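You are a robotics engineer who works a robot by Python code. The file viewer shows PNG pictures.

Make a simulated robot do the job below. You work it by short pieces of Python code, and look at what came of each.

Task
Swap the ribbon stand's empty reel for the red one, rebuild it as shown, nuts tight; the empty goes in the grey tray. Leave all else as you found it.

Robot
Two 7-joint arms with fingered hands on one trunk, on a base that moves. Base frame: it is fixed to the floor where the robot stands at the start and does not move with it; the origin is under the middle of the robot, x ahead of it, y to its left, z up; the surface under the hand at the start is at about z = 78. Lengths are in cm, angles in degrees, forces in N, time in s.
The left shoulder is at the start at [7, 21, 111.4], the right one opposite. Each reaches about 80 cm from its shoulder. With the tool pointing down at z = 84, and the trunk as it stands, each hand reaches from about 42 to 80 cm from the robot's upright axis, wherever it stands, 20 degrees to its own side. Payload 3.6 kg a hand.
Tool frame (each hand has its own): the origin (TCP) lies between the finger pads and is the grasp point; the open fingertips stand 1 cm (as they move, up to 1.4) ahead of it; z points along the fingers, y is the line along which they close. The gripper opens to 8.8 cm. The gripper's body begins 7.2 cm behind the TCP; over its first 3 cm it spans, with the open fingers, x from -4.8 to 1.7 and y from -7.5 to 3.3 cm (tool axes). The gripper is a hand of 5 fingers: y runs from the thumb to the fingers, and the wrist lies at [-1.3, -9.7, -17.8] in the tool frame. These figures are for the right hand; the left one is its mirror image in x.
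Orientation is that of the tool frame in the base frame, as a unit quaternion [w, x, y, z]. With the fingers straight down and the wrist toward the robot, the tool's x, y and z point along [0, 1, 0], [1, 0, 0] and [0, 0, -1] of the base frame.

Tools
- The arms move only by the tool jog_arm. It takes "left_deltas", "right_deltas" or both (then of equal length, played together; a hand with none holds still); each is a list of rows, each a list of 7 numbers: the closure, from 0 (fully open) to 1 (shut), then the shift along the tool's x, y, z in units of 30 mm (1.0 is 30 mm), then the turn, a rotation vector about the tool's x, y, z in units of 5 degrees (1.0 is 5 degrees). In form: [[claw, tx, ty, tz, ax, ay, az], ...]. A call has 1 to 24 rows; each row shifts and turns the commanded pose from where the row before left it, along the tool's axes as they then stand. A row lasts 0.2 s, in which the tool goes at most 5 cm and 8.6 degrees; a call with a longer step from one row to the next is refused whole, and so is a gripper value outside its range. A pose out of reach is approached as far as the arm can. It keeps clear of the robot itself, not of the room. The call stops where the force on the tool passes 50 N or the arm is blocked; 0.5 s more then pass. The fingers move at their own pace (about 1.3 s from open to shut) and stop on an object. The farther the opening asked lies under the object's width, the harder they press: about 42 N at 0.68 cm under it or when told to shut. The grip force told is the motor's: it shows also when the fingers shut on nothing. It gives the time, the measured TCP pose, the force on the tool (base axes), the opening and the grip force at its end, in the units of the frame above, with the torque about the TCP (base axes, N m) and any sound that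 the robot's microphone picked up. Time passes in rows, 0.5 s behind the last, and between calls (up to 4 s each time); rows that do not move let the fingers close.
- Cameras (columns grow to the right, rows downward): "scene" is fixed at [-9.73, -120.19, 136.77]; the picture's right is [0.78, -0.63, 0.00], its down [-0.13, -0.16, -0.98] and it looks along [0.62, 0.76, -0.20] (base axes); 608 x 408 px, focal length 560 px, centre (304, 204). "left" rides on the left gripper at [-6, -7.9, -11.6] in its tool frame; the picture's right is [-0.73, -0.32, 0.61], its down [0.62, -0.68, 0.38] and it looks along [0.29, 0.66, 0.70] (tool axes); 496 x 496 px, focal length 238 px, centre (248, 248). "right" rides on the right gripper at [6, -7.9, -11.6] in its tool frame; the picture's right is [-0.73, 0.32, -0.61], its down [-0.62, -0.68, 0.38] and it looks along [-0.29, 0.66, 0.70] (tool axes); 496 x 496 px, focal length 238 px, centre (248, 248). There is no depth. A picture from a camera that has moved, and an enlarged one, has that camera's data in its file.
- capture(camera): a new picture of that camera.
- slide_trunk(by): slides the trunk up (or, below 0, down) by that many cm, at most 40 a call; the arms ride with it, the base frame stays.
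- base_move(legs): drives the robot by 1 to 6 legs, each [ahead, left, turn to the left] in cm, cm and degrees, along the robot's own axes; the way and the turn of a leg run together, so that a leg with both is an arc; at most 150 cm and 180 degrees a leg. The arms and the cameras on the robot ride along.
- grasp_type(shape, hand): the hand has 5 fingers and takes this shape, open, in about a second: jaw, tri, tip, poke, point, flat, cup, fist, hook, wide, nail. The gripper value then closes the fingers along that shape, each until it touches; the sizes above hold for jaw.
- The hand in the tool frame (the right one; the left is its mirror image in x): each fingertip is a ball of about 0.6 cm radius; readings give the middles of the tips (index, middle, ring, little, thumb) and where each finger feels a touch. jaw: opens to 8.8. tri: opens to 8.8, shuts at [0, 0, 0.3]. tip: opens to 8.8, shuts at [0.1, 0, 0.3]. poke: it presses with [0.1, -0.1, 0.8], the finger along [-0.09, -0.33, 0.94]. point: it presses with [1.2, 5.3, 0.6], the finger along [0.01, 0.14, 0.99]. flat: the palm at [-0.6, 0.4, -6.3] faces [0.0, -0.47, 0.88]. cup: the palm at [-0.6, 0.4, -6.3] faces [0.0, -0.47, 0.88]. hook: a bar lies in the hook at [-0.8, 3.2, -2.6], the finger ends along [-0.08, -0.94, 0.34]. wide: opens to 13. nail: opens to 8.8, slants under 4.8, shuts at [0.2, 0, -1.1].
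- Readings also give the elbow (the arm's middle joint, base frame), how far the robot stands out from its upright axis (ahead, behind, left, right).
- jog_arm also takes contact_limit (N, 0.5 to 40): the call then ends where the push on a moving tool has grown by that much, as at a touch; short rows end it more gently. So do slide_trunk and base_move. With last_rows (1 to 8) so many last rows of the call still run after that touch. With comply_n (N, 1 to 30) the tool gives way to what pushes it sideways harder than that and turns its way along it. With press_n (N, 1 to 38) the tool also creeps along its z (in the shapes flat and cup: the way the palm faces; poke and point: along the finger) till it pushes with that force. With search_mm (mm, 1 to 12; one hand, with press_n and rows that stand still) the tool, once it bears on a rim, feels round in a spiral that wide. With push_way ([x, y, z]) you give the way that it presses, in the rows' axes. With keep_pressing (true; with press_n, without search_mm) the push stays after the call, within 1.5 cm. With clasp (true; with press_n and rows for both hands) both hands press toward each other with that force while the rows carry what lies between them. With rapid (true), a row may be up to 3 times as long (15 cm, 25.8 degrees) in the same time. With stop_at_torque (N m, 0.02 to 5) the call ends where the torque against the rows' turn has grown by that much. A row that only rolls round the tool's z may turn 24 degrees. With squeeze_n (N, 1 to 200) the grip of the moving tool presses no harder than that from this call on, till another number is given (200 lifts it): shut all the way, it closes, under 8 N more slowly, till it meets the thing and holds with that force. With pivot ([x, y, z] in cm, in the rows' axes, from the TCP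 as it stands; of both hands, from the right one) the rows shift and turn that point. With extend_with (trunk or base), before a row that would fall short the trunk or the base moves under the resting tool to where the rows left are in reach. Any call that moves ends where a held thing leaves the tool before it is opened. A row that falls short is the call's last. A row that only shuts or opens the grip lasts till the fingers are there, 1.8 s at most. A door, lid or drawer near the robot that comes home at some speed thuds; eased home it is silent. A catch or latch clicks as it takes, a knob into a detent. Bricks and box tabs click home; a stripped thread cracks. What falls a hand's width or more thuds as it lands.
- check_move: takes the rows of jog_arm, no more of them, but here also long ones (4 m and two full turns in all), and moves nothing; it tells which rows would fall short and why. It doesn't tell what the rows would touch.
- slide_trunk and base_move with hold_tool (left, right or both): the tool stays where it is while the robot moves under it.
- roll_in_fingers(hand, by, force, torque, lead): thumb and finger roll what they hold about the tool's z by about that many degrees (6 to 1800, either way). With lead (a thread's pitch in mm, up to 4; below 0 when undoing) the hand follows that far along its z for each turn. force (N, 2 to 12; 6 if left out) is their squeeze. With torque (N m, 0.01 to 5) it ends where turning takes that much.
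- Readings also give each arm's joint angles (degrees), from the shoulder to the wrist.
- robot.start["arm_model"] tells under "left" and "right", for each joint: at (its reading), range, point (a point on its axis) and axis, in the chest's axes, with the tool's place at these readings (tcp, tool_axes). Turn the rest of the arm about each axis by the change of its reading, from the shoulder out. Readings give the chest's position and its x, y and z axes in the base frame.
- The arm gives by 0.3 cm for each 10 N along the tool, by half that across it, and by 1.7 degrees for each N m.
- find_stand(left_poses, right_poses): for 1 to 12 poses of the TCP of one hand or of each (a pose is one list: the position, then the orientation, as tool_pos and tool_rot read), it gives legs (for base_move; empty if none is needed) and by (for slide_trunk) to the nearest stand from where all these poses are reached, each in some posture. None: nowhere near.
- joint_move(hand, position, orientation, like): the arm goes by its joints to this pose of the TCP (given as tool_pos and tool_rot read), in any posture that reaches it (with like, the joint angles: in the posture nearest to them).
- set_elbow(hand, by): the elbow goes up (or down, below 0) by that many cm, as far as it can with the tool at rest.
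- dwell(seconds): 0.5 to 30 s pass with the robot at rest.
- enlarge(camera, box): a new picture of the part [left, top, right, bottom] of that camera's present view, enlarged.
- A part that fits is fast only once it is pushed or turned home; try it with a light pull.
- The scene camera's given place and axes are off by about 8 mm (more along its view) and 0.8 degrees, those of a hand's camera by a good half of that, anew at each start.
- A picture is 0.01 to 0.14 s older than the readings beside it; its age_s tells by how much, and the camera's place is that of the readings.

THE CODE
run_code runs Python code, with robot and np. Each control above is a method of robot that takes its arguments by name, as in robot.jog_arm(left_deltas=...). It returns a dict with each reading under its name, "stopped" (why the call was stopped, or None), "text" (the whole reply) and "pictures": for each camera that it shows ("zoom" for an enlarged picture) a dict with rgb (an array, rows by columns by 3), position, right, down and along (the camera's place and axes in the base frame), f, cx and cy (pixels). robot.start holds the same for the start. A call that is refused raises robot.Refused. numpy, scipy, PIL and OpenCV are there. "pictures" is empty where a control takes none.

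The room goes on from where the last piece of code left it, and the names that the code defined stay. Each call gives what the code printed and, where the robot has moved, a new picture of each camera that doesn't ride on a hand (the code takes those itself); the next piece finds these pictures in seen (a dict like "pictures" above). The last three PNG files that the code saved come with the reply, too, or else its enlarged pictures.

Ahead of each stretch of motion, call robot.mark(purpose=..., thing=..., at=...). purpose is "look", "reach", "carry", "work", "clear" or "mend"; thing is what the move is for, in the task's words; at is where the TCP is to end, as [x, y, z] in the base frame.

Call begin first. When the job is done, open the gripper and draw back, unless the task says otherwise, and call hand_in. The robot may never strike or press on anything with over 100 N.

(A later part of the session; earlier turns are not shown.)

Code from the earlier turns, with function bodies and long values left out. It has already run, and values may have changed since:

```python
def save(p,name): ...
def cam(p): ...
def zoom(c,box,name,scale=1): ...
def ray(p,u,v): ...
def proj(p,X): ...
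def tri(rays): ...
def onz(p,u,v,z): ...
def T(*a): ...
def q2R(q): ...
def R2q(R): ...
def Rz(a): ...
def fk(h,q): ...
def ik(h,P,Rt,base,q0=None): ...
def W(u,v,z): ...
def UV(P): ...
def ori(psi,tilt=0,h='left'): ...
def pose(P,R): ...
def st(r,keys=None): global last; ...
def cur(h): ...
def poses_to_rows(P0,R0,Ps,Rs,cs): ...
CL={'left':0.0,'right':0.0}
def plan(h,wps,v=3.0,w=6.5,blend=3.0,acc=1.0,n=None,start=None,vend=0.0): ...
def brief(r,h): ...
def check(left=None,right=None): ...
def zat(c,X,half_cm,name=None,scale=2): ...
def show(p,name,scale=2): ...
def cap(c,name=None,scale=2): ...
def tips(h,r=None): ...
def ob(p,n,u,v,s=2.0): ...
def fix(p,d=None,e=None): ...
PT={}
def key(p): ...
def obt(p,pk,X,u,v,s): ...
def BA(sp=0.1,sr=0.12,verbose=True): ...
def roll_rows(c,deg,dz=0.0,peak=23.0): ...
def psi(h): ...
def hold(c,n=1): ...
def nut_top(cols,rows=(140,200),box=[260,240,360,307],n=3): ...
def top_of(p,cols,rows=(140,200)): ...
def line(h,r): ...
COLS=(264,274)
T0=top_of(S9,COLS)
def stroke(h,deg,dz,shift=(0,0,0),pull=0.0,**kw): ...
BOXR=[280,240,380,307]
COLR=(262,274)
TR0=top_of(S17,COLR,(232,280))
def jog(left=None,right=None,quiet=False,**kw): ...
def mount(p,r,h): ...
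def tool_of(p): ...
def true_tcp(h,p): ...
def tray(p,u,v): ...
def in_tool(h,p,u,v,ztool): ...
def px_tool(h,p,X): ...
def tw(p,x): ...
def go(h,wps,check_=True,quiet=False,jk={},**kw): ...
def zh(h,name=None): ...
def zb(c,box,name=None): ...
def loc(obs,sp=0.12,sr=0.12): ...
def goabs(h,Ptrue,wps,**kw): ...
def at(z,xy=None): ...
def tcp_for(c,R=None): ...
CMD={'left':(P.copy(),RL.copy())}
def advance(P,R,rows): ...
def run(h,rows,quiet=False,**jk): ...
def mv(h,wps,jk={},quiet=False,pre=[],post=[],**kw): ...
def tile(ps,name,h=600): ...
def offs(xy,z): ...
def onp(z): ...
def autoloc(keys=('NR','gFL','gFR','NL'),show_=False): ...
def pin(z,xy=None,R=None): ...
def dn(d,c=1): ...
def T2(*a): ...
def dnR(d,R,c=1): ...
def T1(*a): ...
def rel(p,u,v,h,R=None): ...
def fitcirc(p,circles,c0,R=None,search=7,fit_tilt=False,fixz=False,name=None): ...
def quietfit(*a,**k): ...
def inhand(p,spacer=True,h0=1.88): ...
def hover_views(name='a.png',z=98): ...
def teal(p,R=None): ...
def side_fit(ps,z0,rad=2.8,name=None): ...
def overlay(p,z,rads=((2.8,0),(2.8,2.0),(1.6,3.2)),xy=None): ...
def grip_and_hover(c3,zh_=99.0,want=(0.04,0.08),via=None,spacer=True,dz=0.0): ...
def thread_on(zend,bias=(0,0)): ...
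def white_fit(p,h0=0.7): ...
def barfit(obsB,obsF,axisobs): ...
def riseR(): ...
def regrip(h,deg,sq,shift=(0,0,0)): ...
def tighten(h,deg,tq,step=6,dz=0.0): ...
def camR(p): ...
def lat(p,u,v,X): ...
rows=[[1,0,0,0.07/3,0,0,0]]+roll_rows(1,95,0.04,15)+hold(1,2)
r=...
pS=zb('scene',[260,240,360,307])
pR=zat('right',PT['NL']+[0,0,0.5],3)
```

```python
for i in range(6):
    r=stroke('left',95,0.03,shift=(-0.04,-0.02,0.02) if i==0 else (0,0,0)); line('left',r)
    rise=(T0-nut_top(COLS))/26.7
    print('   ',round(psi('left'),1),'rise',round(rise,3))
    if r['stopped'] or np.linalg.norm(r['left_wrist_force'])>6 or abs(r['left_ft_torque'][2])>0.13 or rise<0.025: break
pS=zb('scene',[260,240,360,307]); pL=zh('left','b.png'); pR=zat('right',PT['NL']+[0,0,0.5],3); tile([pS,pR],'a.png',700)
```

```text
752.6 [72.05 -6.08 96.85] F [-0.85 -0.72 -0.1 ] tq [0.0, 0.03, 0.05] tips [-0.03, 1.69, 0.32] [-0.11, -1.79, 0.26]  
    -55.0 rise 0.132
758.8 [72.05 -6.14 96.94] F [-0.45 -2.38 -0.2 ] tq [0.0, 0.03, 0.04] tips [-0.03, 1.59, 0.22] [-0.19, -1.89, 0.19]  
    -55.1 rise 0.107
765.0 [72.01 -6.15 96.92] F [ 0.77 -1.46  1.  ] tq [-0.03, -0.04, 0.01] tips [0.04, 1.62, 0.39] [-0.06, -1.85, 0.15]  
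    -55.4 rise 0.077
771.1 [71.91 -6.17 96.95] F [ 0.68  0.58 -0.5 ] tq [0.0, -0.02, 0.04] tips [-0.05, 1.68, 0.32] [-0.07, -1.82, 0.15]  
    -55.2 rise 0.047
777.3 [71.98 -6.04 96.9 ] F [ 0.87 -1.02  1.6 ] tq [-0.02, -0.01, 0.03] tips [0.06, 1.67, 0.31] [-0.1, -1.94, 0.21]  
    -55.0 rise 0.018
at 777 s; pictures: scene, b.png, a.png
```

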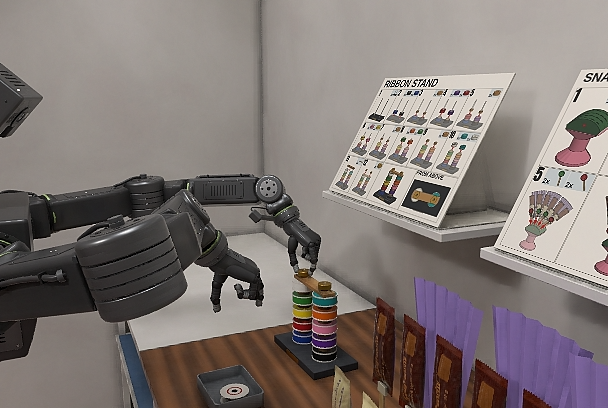

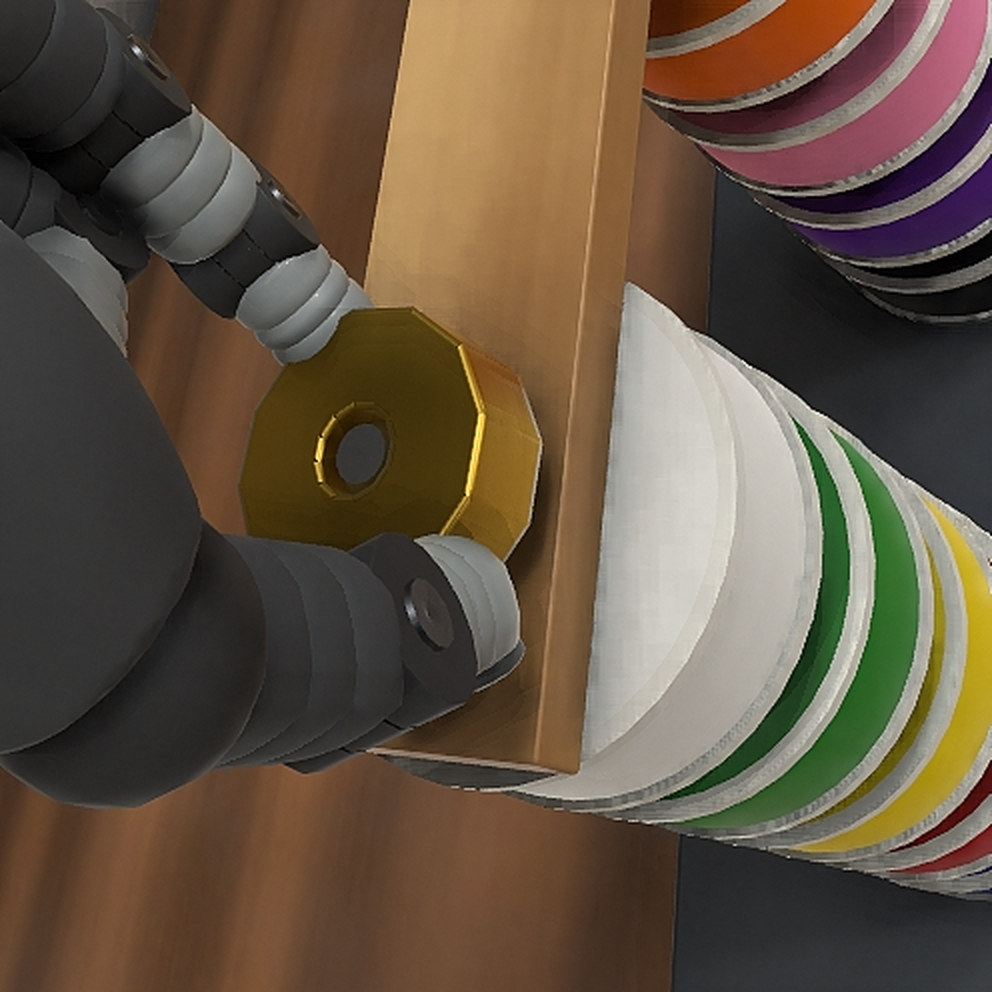

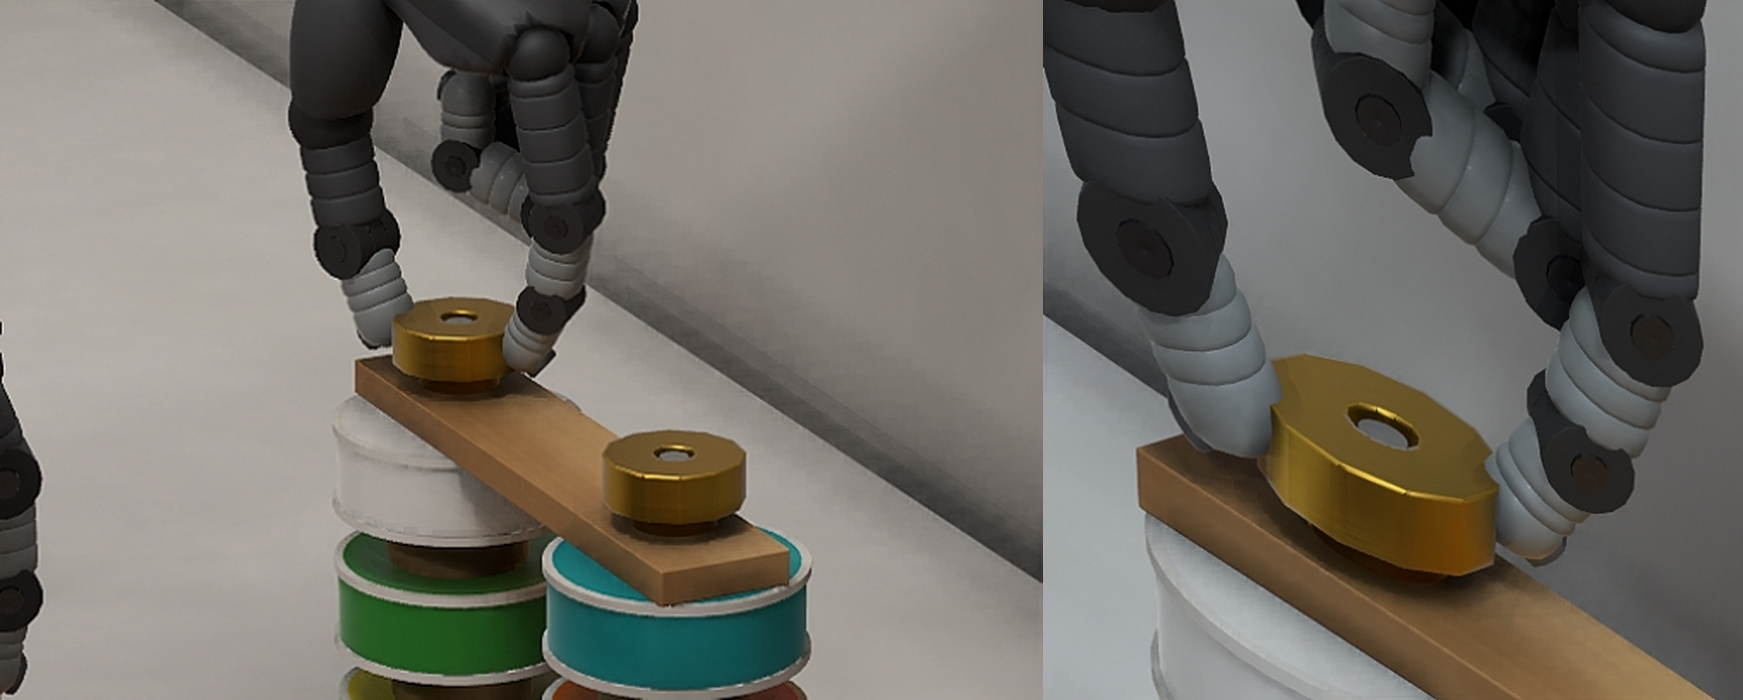

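```python
r=regrip('left',93,24,shift=(-0.03,-0.04,0.08)); line('left',r); print(psi('left'), r['left_finger_force'])
r=tighten('left',90,0.17,step=5,dz=0.02); line('left',r)
print(psi('left'),'rise',(T0-nut_top(COLS))/26.7, r['left_finger_force'], r.get('left_touch'))
pS=zb('scene',[260,240,360,307]); pL=zh('left','b.png'); pR=zat('right',PT['NL']+[0,0,0.5],3); tile([pS,pR],'a.png',700)
```

```text
782.1 [71.97 -6.16 96.74] F [ 0.1   0.02 -0.7 ] tq [-0.01, 0.02, -0.02] tips [0.06, 1.67, 0.31] [-0.01, -1.72, 0.24]  
37.627332817081864 24.2
786.6 [71.8  -6.04 96.73] F [-1.65 -0.82  0.3 ] tq [-0.03, -0.02, 0.05] tips [0.06, 1.67, 0.31] [-0.01, -1.72, 0.24]  
-52.07440337594837 rise -0.014279633491173074 23.8 [[-0.01, 1.38, 0.37], None, None, None, [-0.07, -1.36, 0.24]]
at 787 s; pictures: scene, b.png, a.png
```

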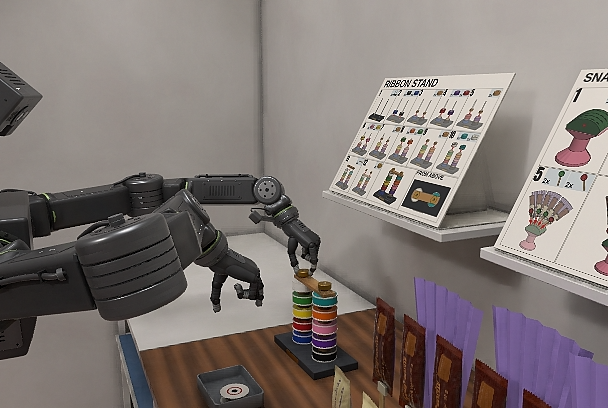

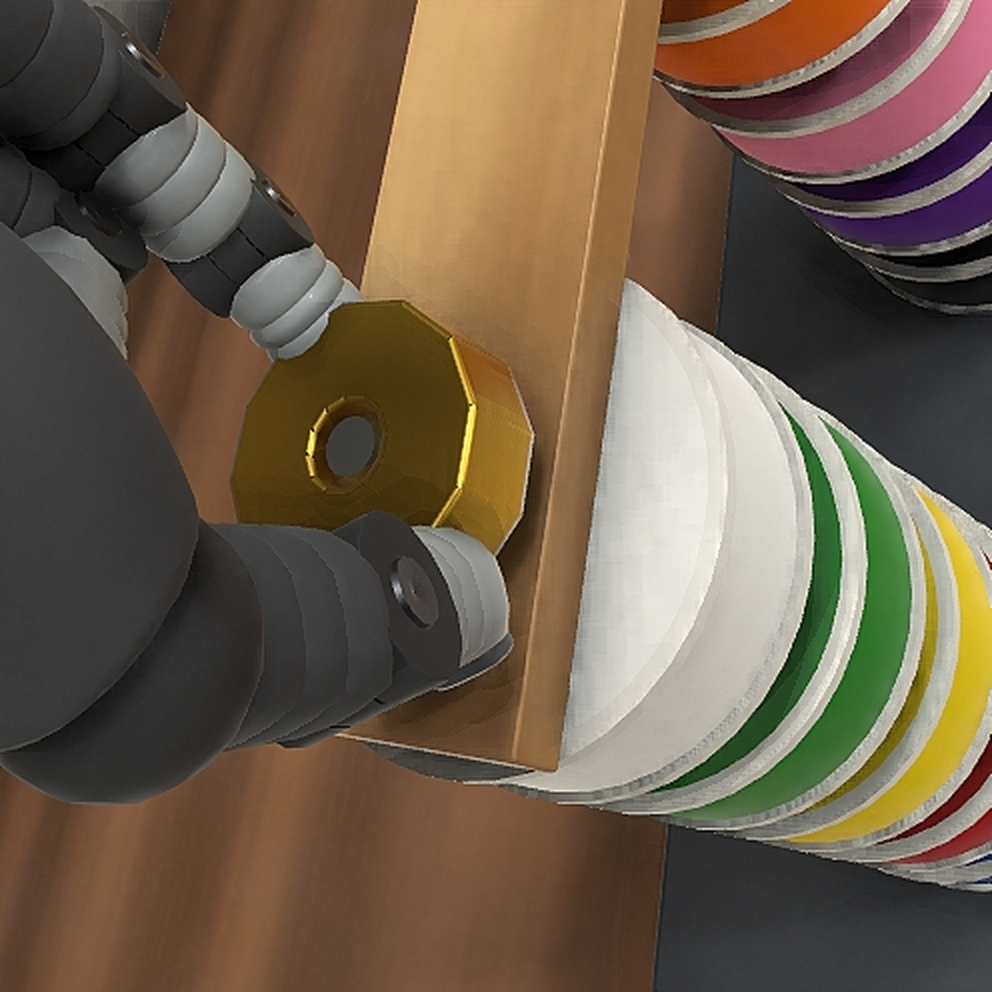

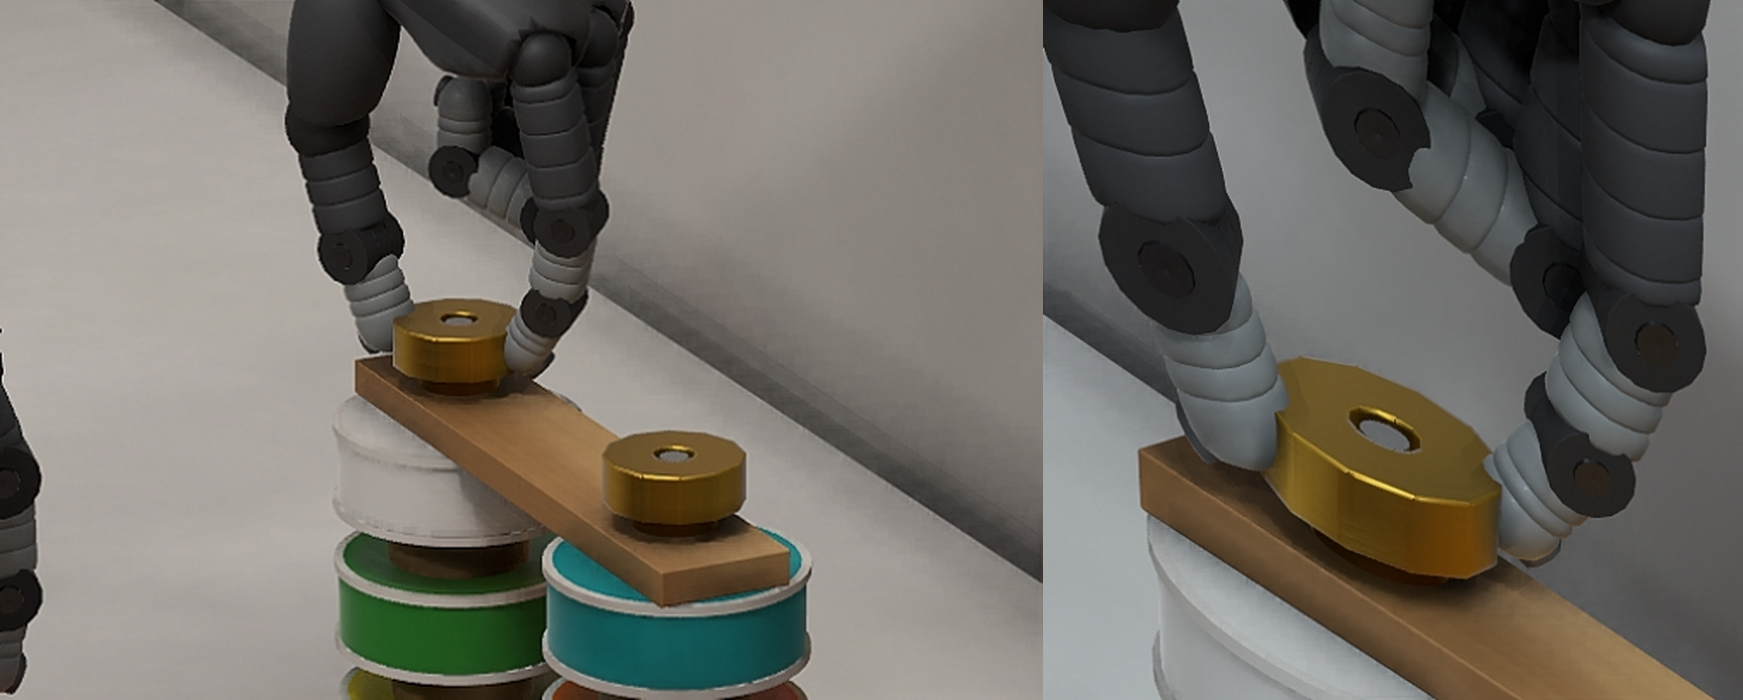

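```python
r=regrip('left',90,24); line('left',r); print(psi('left'), r['left_finger_force'])
r=tighten('left',66,0.2,step=3,dz=0.0); line('left',r)
print(psi('left'),'rise',(T0-nut_top(COLS))/26.7, r['left_finger_force'], r.get('left_touch'))
pS=zb('scene',[260,240,360,307]); pL=zh('left','b.png'); pR=zat('right',PT['NL']+[0,0,0.5],3); tile([pS,pR],'a.png',700)
```

```text
791.1 [71.99 -6.24 96.74] F [-0.1   0.39  0.  ] tq [0.04, -0.03, 0.01] tips [-0.03, 1.66, 0.31] [-0.01, -1.72, 0.24]  
37.785928789307135 24.4
STOPPED: stopped in row 23 (left hand): the torque grew by the amount asked; the commanded pose is now the measured one
798.8 [71.94 -6.2  96.72] F [ 0.38 -2.38  0.1 ] tq [-0.04, -0.02, 0.24] tips [-0.03, 1.66, 0.31] [-0.01, -1.72, 0.24]  stopped in row 23 (left hand): the torque grew by the amount asked; the commanded pose is now the measured one
-27.42586656496935 rise -0.02865014647717202 23.8 [[0.0, 1.35, 0.25], None, None, None, [0.0, -1.39, 0.25]]
at 799 s; pictures: scene, b.png, a.png
```

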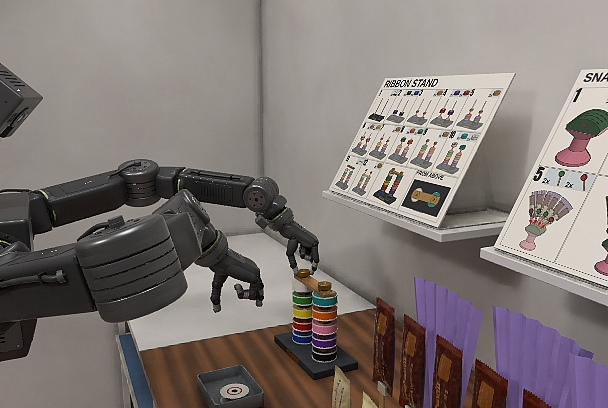

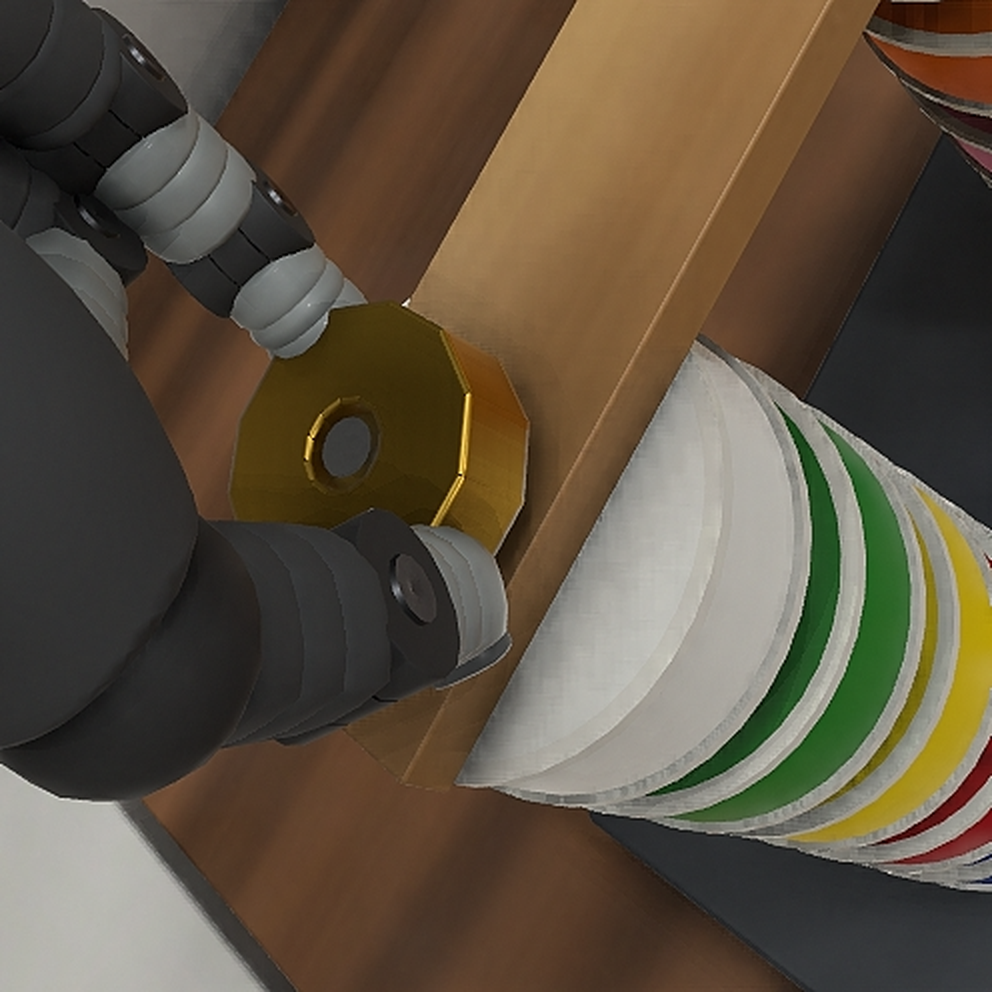

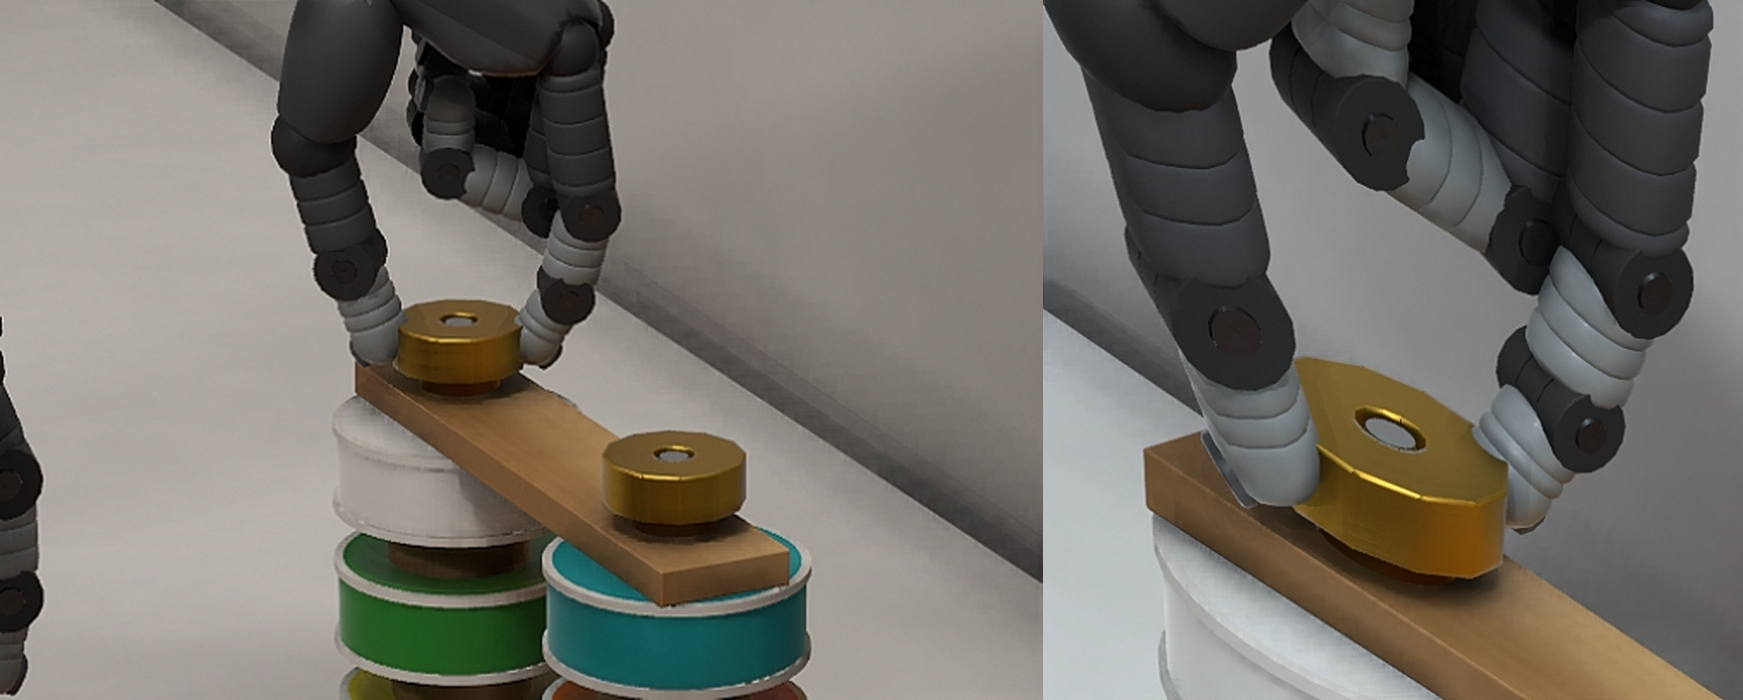

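```python
CMD['left']=cur('left'); CL['left']=0.5
Pl,Rl=CMD['left']; Pe=W(50,8,102)
robot.mark(purpose='clear',thing='left nut',at=[float(x) for x in Pe])
r=mv('left',[(Pl+[0,0,4.2],Rl,0.45),(Pe,ori(-5,15),0.0)],v=3.0,acc=0.9,blend=2.5,pre=hold(0.5),post=hold(0.0),quiet=True)
line('left',r)
print('rise L',(T0-nut_top(COLS))/26.7,'R',(TR0-nut_top(COLR,(200,280),BOXR))/29)
show(zb('scene',[185,255,395,408]),'a.png'); show(zat('left',W(72,-11,87),15),'b.png'); show(zat('right',W(72,-11,87),15),'c.png')
```

```text
cmd [ 50.   8. 102.] read-cmd [-0.11  0.02  0.09]
804.2 [ 49.89   8.02 102.09] F [0.51 0.43 0.7 ] tq [-0.02, 0.03, 0.0] tips [0.02, 4.9, 0.24] [-0.03, -5.0, 0.1]  
rise L -0.014202872953756959 R -0.008101651464479456
at 806 s; pictures: scene, a.png, b.png, c.png
```

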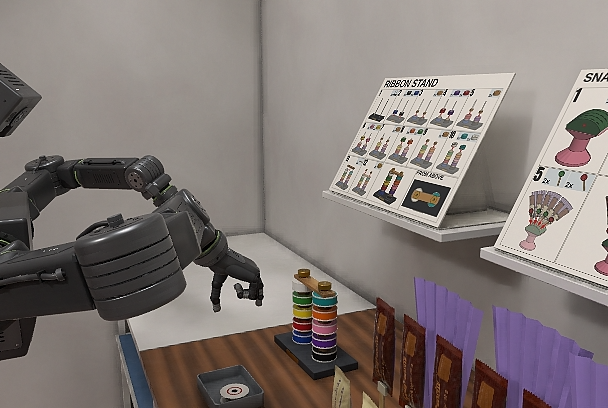

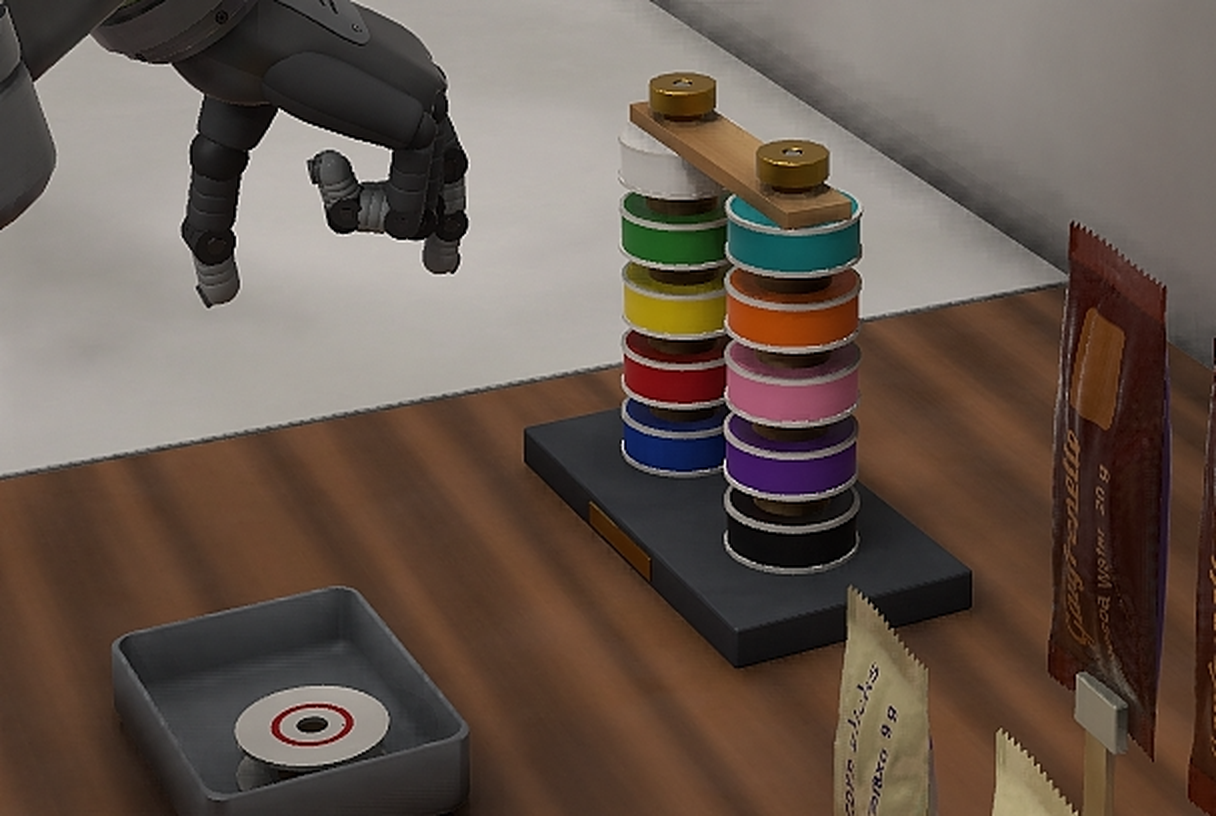

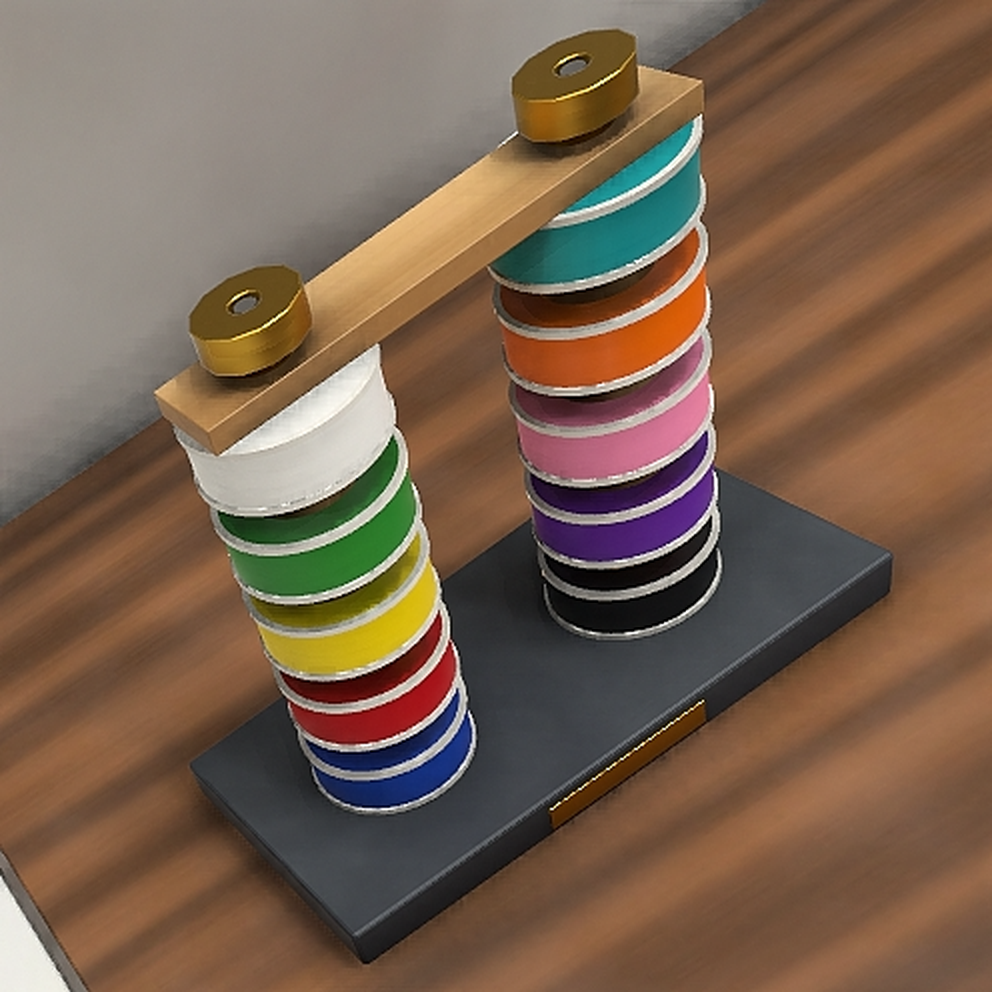

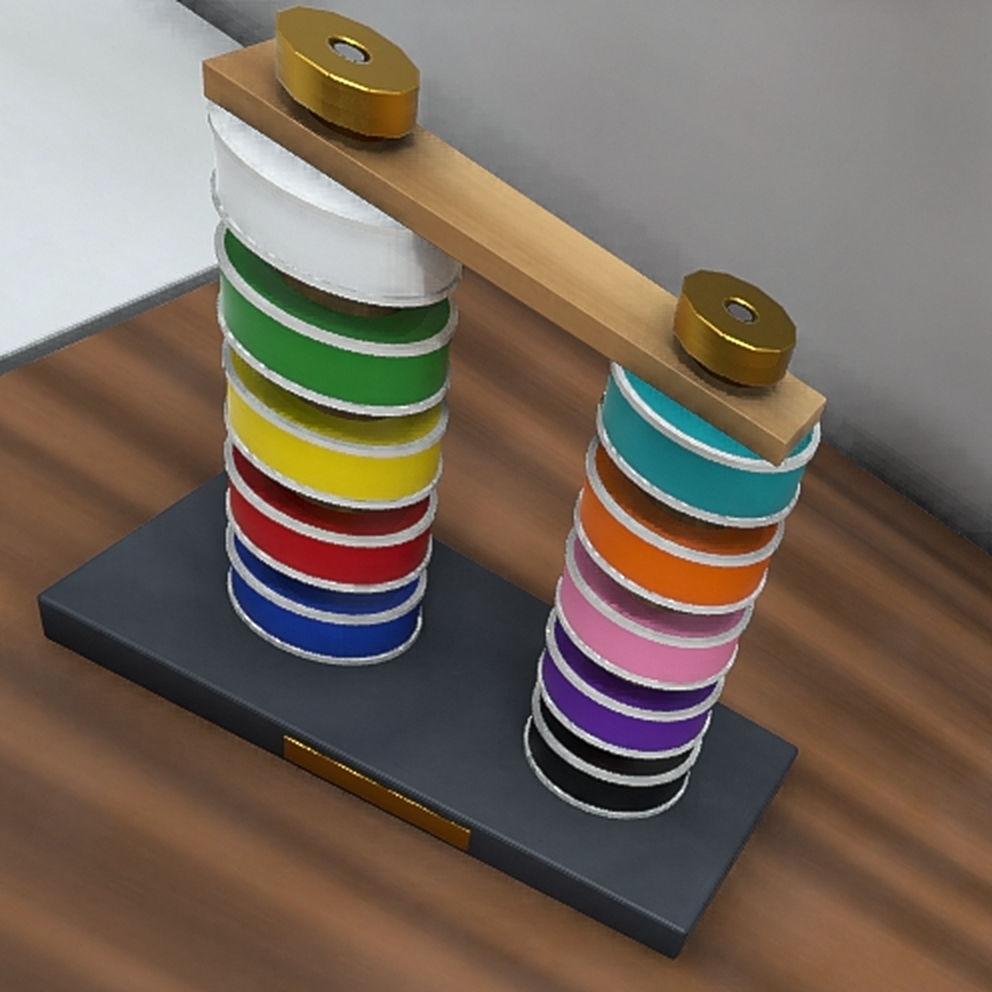

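```python
pR2=zat('right',PT['NL']+[0,0,0.5],3); tile([pR,pR2],'a.png',800)
tile([zb('scene',[345,150,455,224]),zb('scene',[262,262,372,385])],'b.png',650)
s0=robot.start['pictures']['scene']; s1=cap('scene'); tile([s0,s1],'c.png',650)
print(last['right_grip_width'],last['left_grip_width'])
```

```text
6.02 8.01
at 810 s; pictures: a.png, b.png, c.png
```

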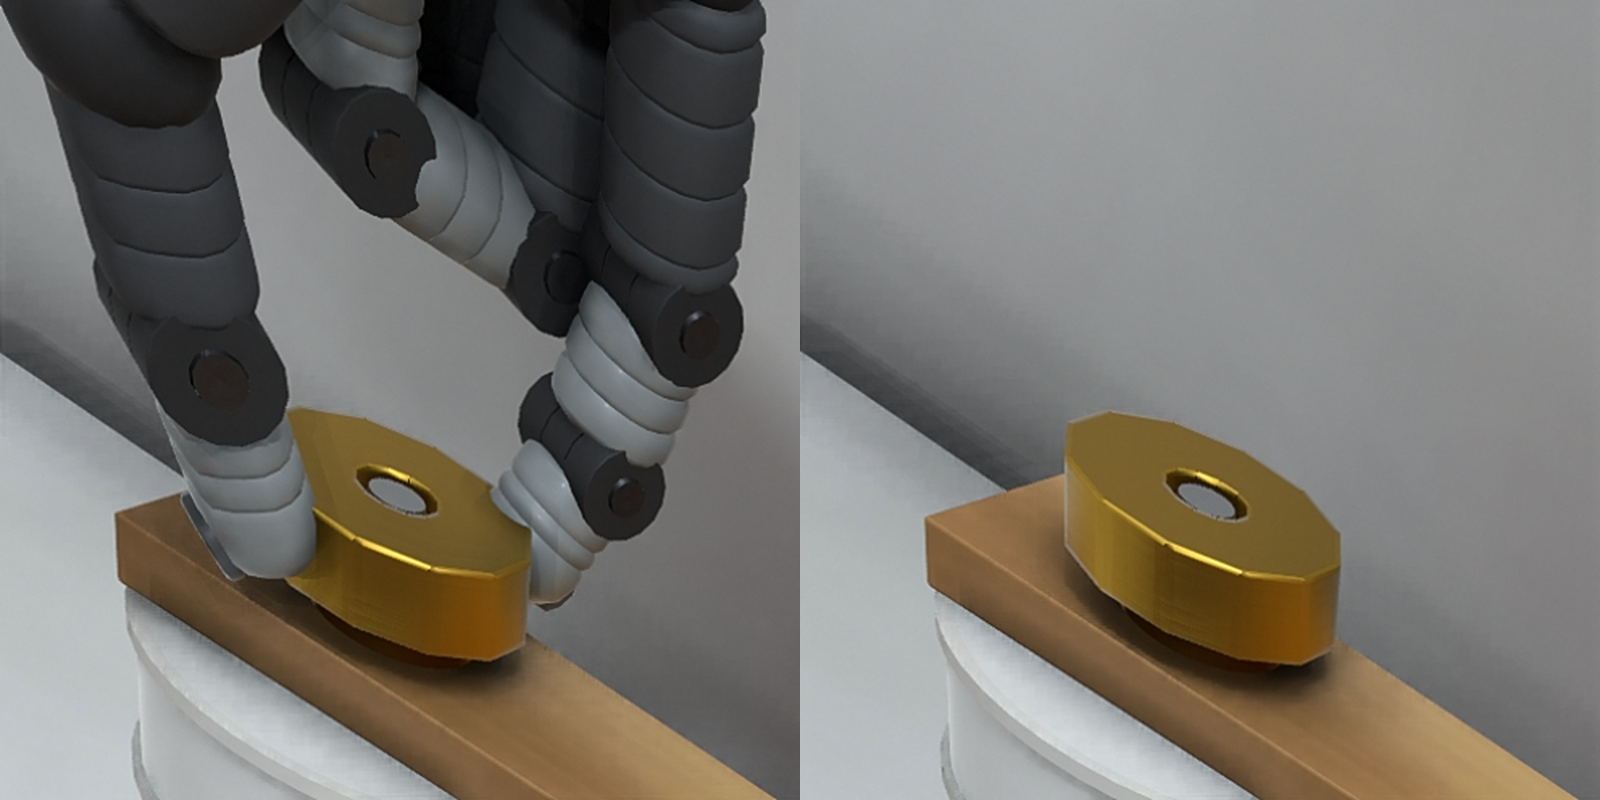

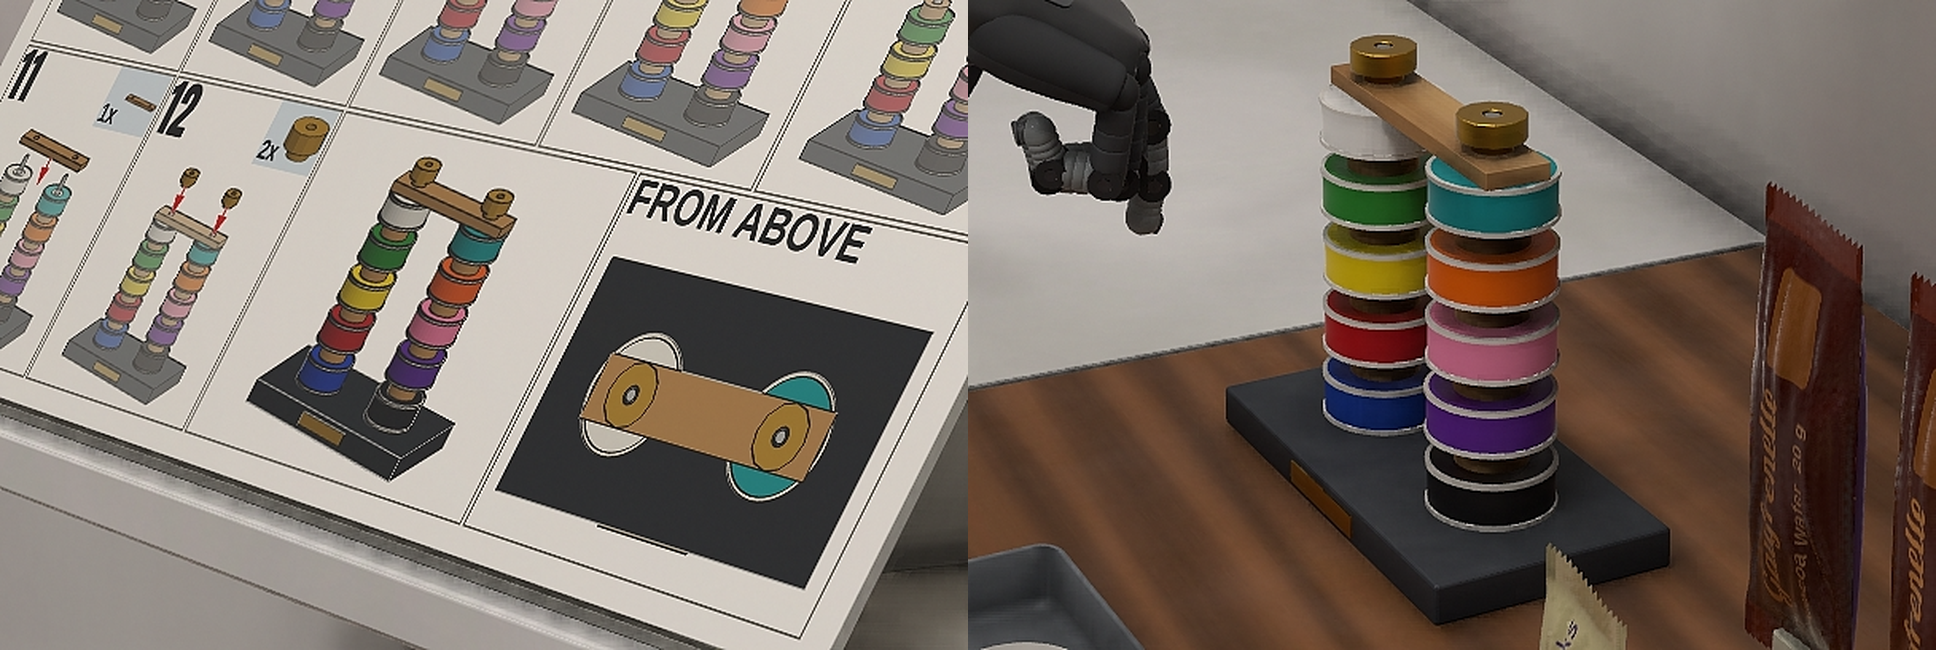

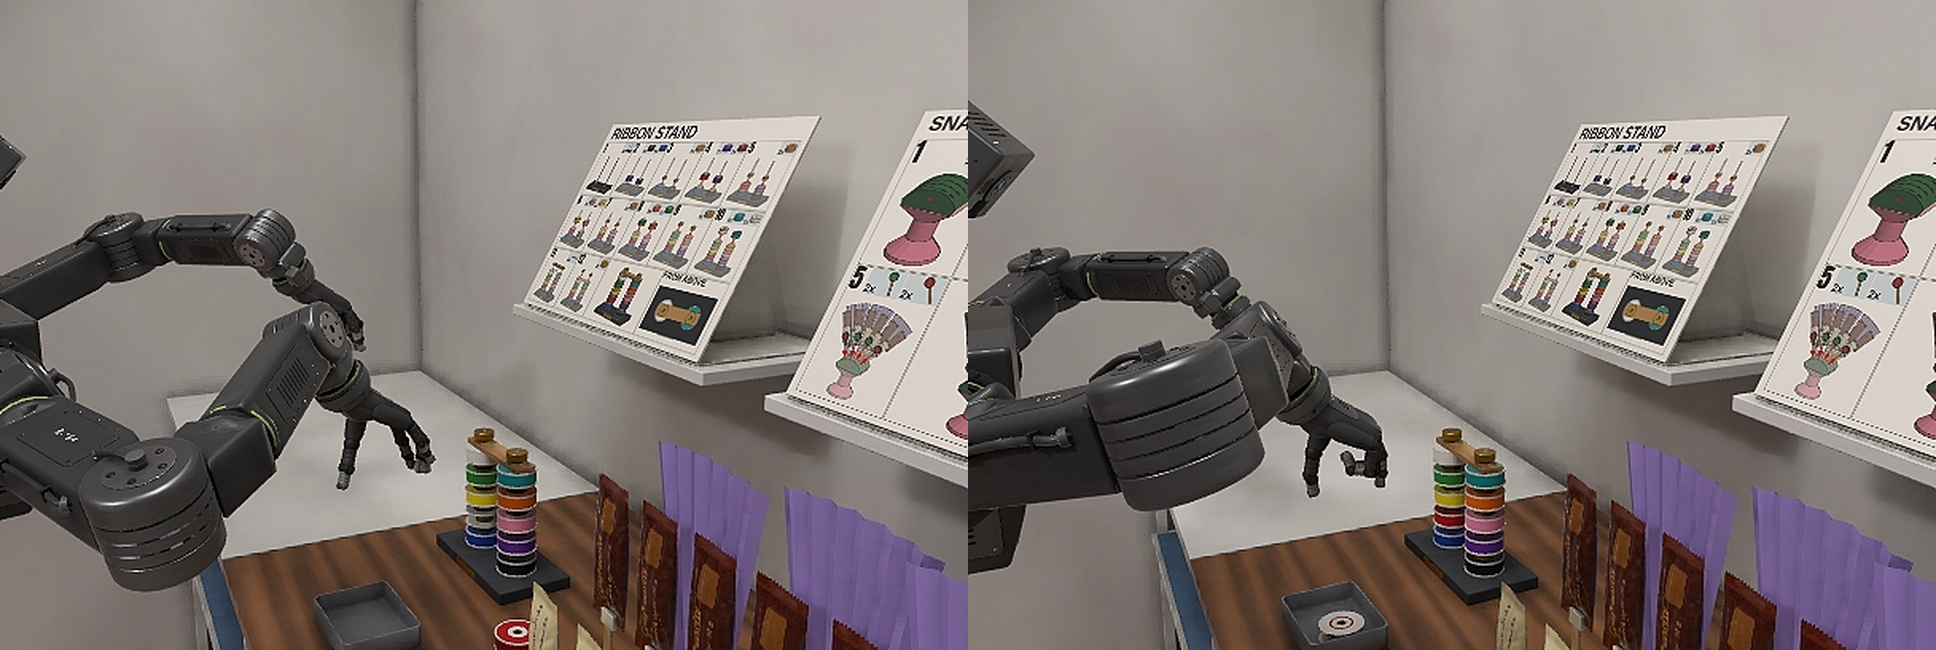

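Request:
hand_in()

```text
Handed in.
```

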